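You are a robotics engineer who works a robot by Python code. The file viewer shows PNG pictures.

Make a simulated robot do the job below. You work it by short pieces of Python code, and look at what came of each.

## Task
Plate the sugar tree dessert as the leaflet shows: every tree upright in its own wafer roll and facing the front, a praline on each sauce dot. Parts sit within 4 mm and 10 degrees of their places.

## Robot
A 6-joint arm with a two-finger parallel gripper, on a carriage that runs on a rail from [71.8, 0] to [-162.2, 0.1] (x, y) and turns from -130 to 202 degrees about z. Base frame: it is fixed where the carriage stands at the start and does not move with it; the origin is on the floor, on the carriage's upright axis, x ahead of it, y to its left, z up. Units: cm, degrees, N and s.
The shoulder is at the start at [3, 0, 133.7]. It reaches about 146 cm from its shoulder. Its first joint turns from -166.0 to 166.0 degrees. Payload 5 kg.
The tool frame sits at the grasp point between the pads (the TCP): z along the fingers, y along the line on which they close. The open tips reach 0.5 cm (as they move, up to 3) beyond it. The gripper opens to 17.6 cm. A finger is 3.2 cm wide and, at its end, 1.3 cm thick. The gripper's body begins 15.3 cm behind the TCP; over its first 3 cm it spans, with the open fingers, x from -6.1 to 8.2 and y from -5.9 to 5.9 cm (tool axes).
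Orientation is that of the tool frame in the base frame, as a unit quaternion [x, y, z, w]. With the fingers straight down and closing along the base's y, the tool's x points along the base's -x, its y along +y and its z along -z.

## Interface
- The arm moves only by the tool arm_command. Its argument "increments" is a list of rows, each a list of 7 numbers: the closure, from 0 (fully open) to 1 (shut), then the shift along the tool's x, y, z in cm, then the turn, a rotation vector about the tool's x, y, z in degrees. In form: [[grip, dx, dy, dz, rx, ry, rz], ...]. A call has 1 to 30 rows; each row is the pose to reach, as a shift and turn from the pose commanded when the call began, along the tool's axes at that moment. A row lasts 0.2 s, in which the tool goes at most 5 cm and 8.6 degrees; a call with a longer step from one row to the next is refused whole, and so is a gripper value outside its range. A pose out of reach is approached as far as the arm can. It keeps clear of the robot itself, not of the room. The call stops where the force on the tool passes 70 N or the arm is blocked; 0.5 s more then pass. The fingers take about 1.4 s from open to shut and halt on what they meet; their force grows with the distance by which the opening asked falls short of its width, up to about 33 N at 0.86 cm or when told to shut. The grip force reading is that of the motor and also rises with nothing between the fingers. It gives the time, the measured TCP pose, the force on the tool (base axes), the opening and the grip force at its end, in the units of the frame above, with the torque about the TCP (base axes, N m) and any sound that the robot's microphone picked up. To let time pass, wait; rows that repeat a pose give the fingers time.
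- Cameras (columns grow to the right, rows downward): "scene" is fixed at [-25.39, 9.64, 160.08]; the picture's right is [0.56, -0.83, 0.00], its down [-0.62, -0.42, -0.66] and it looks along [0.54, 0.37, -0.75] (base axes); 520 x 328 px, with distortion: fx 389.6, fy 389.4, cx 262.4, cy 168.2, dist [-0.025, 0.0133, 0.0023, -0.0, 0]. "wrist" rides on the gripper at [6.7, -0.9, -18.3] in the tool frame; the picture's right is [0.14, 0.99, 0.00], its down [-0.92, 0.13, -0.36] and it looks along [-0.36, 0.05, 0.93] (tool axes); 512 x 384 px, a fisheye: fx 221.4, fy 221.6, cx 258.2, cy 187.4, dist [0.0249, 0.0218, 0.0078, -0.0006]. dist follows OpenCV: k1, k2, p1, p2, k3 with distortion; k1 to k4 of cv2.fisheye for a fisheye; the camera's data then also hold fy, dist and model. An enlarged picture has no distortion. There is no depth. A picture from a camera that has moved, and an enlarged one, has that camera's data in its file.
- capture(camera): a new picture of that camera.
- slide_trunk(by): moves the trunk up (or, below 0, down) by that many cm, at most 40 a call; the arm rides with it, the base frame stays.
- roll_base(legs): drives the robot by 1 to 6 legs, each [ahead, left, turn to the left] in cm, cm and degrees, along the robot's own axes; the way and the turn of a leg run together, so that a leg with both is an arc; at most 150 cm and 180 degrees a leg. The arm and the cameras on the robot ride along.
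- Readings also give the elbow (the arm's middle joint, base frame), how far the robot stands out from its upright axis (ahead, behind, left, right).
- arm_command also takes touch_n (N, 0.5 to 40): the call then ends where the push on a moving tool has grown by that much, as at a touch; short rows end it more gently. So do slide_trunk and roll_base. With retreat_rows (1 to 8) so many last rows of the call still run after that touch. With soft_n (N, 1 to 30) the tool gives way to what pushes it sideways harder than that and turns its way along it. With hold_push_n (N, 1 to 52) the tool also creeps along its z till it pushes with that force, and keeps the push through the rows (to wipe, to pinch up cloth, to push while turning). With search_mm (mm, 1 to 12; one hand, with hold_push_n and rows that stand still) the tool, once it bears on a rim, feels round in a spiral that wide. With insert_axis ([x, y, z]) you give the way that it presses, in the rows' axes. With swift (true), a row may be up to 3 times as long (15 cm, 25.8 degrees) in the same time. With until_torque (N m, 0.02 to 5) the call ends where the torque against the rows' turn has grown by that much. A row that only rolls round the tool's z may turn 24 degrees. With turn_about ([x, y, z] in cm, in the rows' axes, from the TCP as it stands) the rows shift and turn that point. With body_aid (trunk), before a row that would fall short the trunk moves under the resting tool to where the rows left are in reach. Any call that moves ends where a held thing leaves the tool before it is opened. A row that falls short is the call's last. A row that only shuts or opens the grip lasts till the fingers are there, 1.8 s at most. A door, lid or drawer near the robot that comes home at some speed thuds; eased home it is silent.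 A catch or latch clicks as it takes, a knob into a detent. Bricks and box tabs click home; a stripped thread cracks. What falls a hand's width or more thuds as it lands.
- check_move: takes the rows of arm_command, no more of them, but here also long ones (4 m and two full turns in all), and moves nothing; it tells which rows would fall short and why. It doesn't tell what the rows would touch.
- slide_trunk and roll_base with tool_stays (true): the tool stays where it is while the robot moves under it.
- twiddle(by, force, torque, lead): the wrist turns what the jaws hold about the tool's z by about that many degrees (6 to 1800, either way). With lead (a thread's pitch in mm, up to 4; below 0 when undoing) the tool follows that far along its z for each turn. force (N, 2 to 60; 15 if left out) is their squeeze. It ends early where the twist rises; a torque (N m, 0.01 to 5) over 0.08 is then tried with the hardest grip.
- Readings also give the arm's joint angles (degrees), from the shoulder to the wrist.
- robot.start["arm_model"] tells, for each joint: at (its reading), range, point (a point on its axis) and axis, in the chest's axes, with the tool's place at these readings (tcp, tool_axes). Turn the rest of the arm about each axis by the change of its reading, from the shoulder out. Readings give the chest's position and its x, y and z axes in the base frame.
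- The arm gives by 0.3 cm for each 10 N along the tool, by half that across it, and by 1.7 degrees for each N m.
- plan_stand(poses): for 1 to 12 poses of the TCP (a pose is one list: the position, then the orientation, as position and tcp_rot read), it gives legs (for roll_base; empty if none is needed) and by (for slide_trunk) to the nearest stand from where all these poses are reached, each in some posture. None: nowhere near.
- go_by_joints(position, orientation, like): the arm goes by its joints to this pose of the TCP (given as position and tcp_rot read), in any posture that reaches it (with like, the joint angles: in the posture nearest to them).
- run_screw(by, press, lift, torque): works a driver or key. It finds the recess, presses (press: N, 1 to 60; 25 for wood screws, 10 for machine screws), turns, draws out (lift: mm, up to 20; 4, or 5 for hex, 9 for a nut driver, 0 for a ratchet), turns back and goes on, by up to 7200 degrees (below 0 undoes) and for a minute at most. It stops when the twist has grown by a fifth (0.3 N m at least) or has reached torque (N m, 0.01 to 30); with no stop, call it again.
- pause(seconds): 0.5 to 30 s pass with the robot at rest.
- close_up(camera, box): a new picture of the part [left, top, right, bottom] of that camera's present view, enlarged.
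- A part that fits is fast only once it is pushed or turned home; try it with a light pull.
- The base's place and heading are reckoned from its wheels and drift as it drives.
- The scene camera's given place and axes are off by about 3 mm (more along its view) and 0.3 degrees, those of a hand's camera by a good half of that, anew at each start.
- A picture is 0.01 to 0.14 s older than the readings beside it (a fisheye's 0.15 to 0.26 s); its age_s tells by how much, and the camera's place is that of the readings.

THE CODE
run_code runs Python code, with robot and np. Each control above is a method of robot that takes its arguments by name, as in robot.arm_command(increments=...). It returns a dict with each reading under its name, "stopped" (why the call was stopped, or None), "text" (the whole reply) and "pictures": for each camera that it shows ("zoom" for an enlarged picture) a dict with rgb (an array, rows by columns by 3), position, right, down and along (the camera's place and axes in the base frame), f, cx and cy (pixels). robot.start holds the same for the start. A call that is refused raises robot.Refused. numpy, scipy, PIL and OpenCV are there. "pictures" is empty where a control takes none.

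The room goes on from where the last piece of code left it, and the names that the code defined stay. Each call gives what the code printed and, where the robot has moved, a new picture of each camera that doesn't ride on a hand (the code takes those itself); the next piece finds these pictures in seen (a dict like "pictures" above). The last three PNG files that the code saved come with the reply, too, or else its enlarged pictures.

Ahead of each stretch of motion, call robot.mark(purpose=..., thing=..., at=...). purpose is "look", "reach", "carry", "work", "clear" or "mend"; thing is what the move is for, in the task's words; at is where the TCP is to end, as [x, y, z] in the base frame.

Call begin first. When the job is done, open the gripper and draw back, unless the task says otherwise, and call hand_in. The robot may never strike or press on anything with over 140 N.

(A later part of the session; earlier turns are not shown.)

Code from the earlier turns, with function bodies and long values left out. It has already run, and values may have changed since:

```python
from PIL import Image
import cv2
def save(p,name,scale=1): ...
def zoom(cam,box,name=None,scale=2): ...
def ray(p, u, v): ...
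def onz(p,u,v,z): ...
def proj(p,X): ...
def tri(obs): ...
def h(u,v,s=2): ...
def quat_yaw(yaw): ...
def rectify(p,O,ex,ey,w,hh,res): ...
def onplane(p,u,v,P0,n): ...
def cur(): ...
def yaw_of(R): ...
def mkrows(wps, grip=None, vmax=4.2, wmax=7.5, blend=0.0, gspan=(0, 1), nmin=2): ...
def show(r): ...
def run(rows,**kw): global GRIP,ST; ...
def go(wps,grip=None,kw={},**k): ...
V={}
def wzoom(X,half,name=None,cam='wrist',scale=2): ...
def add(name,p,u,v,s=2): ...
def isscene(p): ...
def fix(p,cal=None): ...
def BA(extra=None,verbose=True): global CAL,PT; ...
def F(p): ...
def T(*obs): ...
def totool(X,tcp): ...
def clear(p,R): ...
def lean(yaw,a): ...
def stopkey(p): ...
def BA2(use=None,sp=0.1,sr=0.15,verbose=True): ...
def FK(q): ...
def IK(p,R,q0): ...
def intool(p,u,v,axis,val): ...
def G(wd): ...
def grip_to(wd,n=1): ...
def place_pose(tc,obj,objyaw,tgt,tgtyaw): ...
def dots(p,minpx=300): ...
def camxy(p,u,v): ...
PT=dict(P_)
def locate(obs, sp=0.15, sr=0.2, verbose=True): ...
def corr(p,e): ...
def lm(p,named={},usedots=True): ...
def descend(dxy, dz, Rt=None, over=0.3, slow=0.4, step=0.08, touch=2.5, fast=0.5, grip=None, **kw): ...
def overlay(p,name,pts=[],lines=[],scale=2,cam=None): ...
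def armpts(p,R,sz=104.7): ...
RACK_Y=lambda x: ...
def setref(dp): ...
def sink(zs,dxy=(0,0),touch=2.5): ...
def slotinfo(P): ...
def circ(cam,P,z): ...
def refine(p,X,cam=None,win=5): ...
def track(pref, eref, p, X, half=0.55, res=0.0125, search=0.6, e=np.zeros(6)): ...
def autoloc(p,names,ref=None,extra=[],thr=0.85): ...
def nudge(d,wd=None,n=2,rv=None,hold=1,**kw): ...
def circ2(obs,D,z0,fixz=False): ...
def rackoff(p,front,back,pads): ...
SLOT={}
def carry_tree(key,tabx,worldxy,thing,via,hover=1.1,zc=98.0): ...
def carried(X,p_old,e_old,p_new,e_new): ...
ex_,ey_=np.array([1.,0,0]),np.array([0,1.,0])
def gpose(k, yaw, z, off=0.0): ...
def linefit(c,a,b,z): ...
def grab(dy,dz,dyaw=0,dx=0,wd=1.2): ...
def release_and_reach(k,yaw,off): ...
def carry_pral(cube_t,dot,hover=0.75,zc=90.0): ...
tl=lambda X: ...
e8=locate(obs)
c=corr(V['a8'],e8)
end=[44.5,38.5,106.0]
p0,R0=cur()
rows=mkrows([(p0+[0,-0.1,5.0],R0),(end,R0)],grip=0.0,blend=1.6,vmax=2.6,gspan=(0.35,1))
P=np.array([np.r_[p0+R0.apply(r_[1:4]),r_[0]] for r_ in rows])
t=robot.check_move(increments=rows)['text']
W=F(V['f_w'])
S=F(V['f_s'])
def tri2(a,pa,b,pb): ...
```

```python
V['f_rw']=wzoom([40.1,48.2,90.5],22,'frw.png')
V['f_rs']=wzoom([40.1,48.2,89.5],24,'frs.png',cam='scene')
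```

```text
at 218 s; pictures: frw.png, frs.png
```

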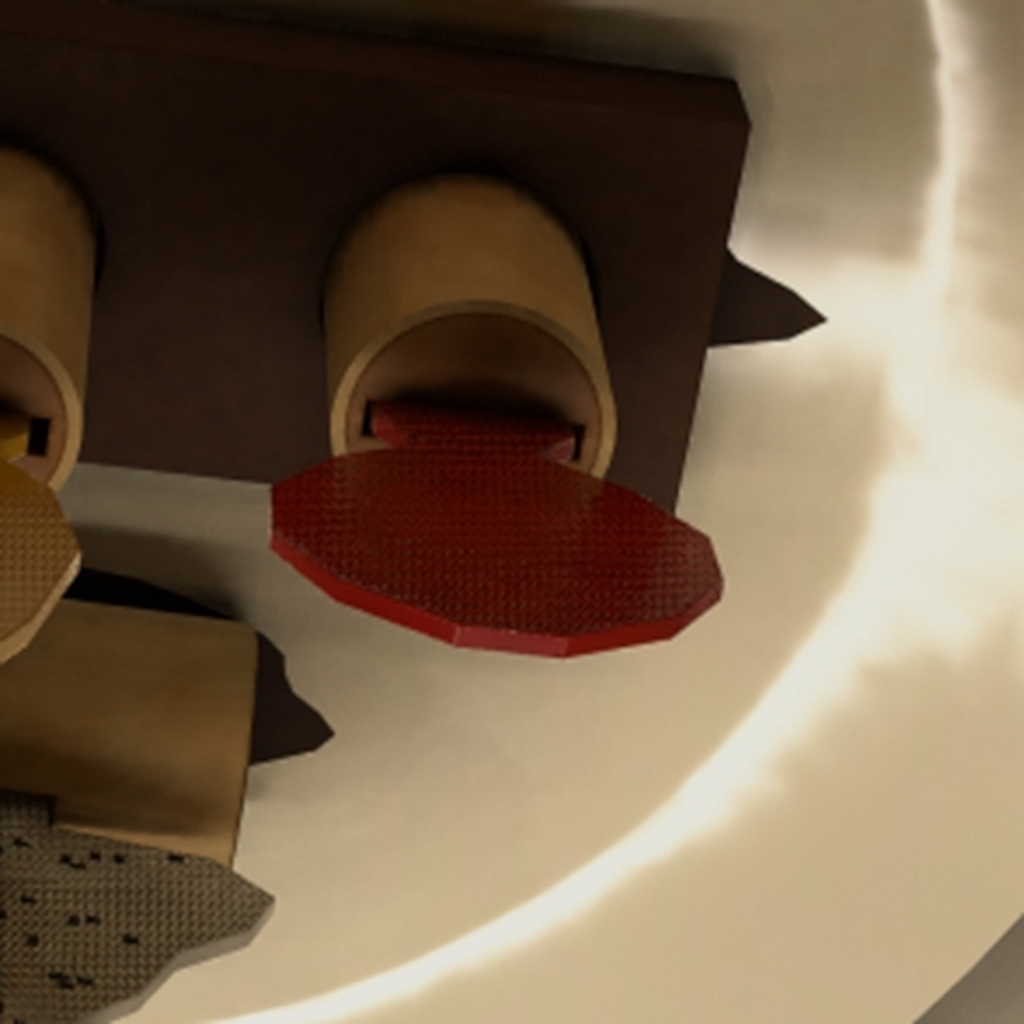

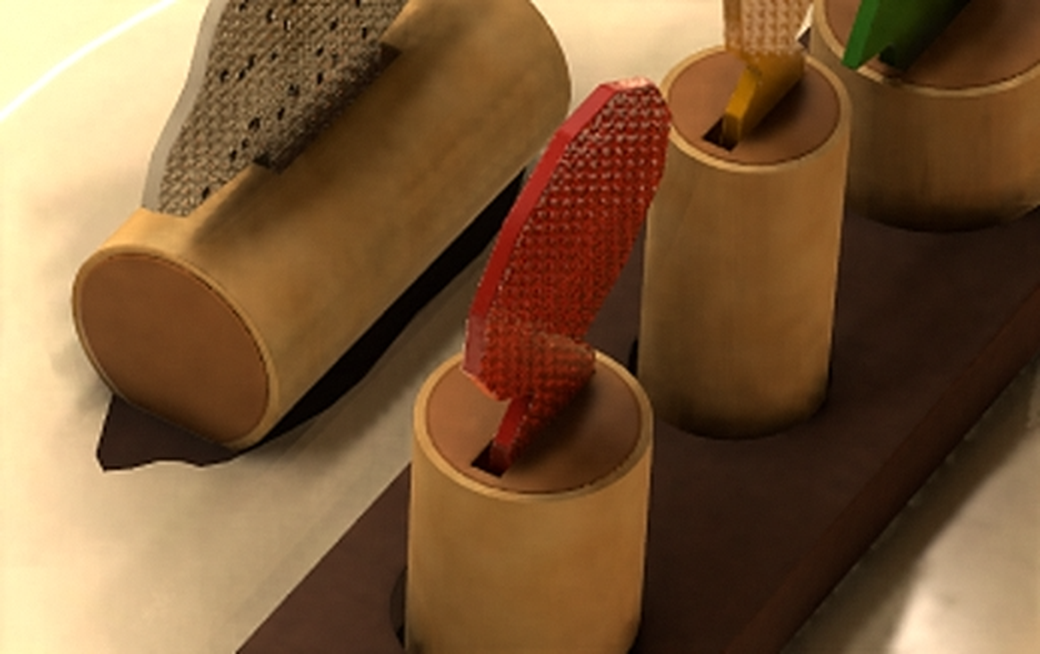

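```python
W=F(V['f_rw']); S=F(V['f_rs'])
P_=[]
for a,b in [((564,637),(574,137)),((457,626),(615,92)),((673,621),(531,211)),((722,582),(484,321)),((709,538),(481,375)),((586,428),(503,477))]:
    X,d=tri2(W,a,S,b); P_.append(X); print(X,round(d,3))
P_=np.array(P_); A=np.c_[np.ones(len(P_)),P_[:,2]]
co=np.linalg.lstsq(A,P_[:,1]-np.tan(np.radians(1.4))*(P_[:,0]-40),rcond=None)[0]; print('lean deg',np.degrees(np.arctan(co[1])))
V['f_p']=wzoom([45.3,42.5,83.5],38,'fp.png')
W=F(V['f_p'])
ims=[rectify(W,PT[k]-[2,2,0],ex_,ey_,4,4,0.01) for k in ('d0','d1','d2')]
for im in ims: cv2.drawMarker(im,(200,200),(0,0,255),cv2.MARKER_CROSS,400,1)
Image.fromarray(np.concatenate(ims,1)).save('dd.png')
```

```text
[39.68 47.92 93.14] 0.06
[40.67 47.96 93.11] 0.054
[38.64 47.82 92.75] 0.096
[37.97 48.02 91.41] 0.043
[37.99 48.04 90.5 ] 0.049
[38.95 48.24 87.93] 0.022
lean deg -4.008704149746878
at 218 s; pictures: fp.png, dd.png
```

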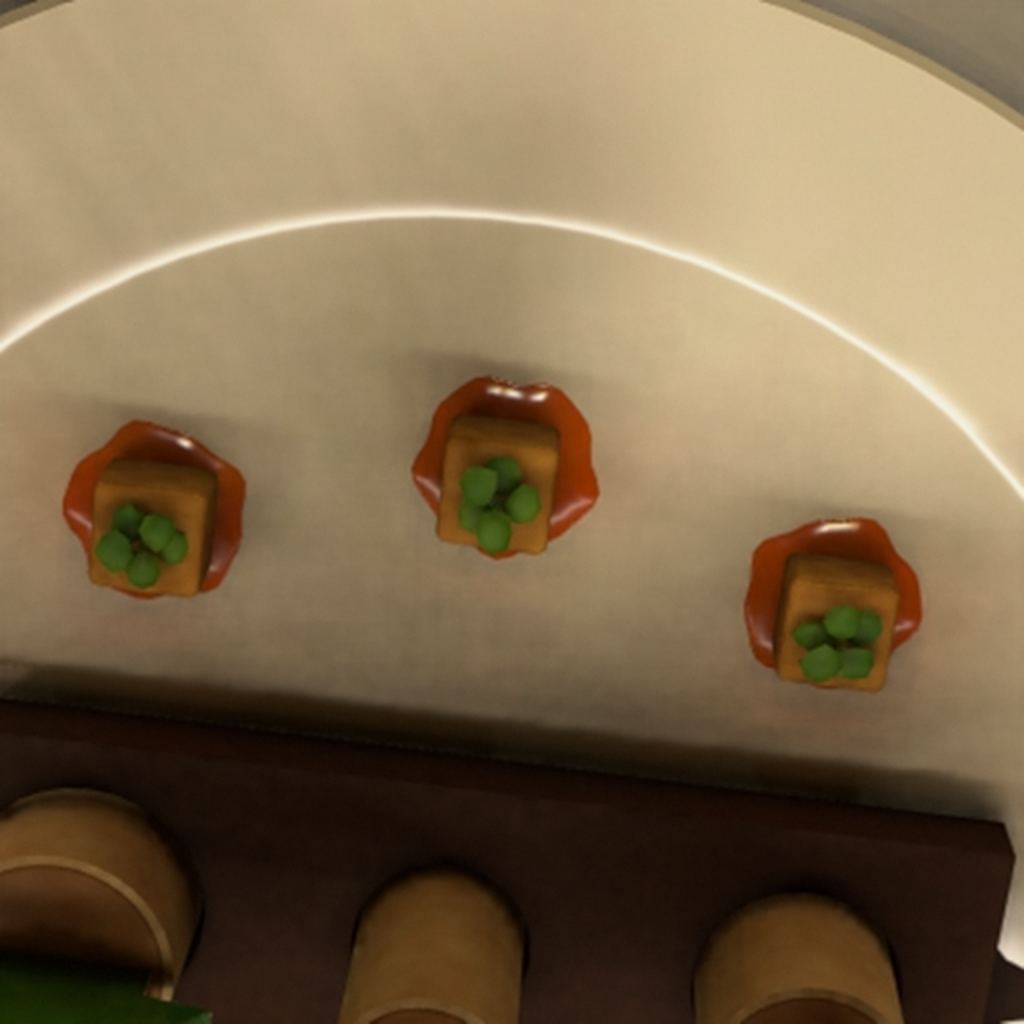

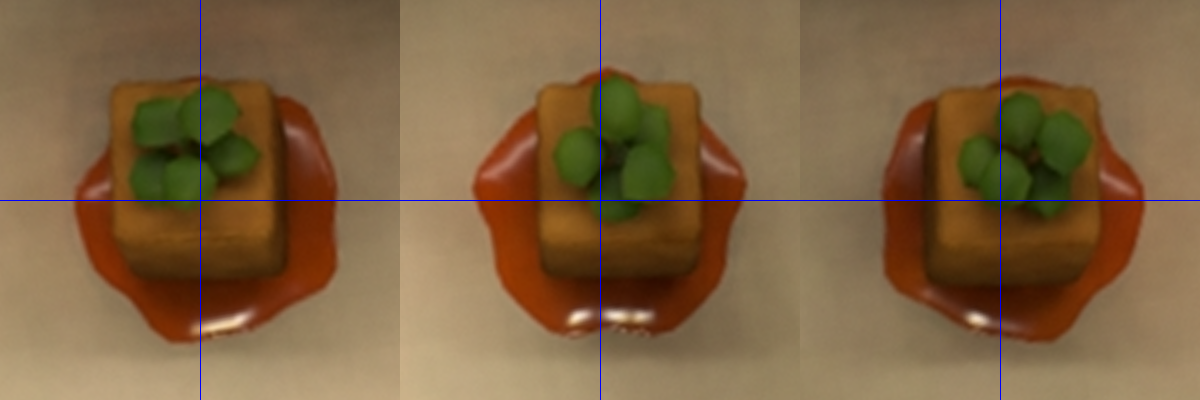

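Request:
hand_in()

```text
Handed in.
```

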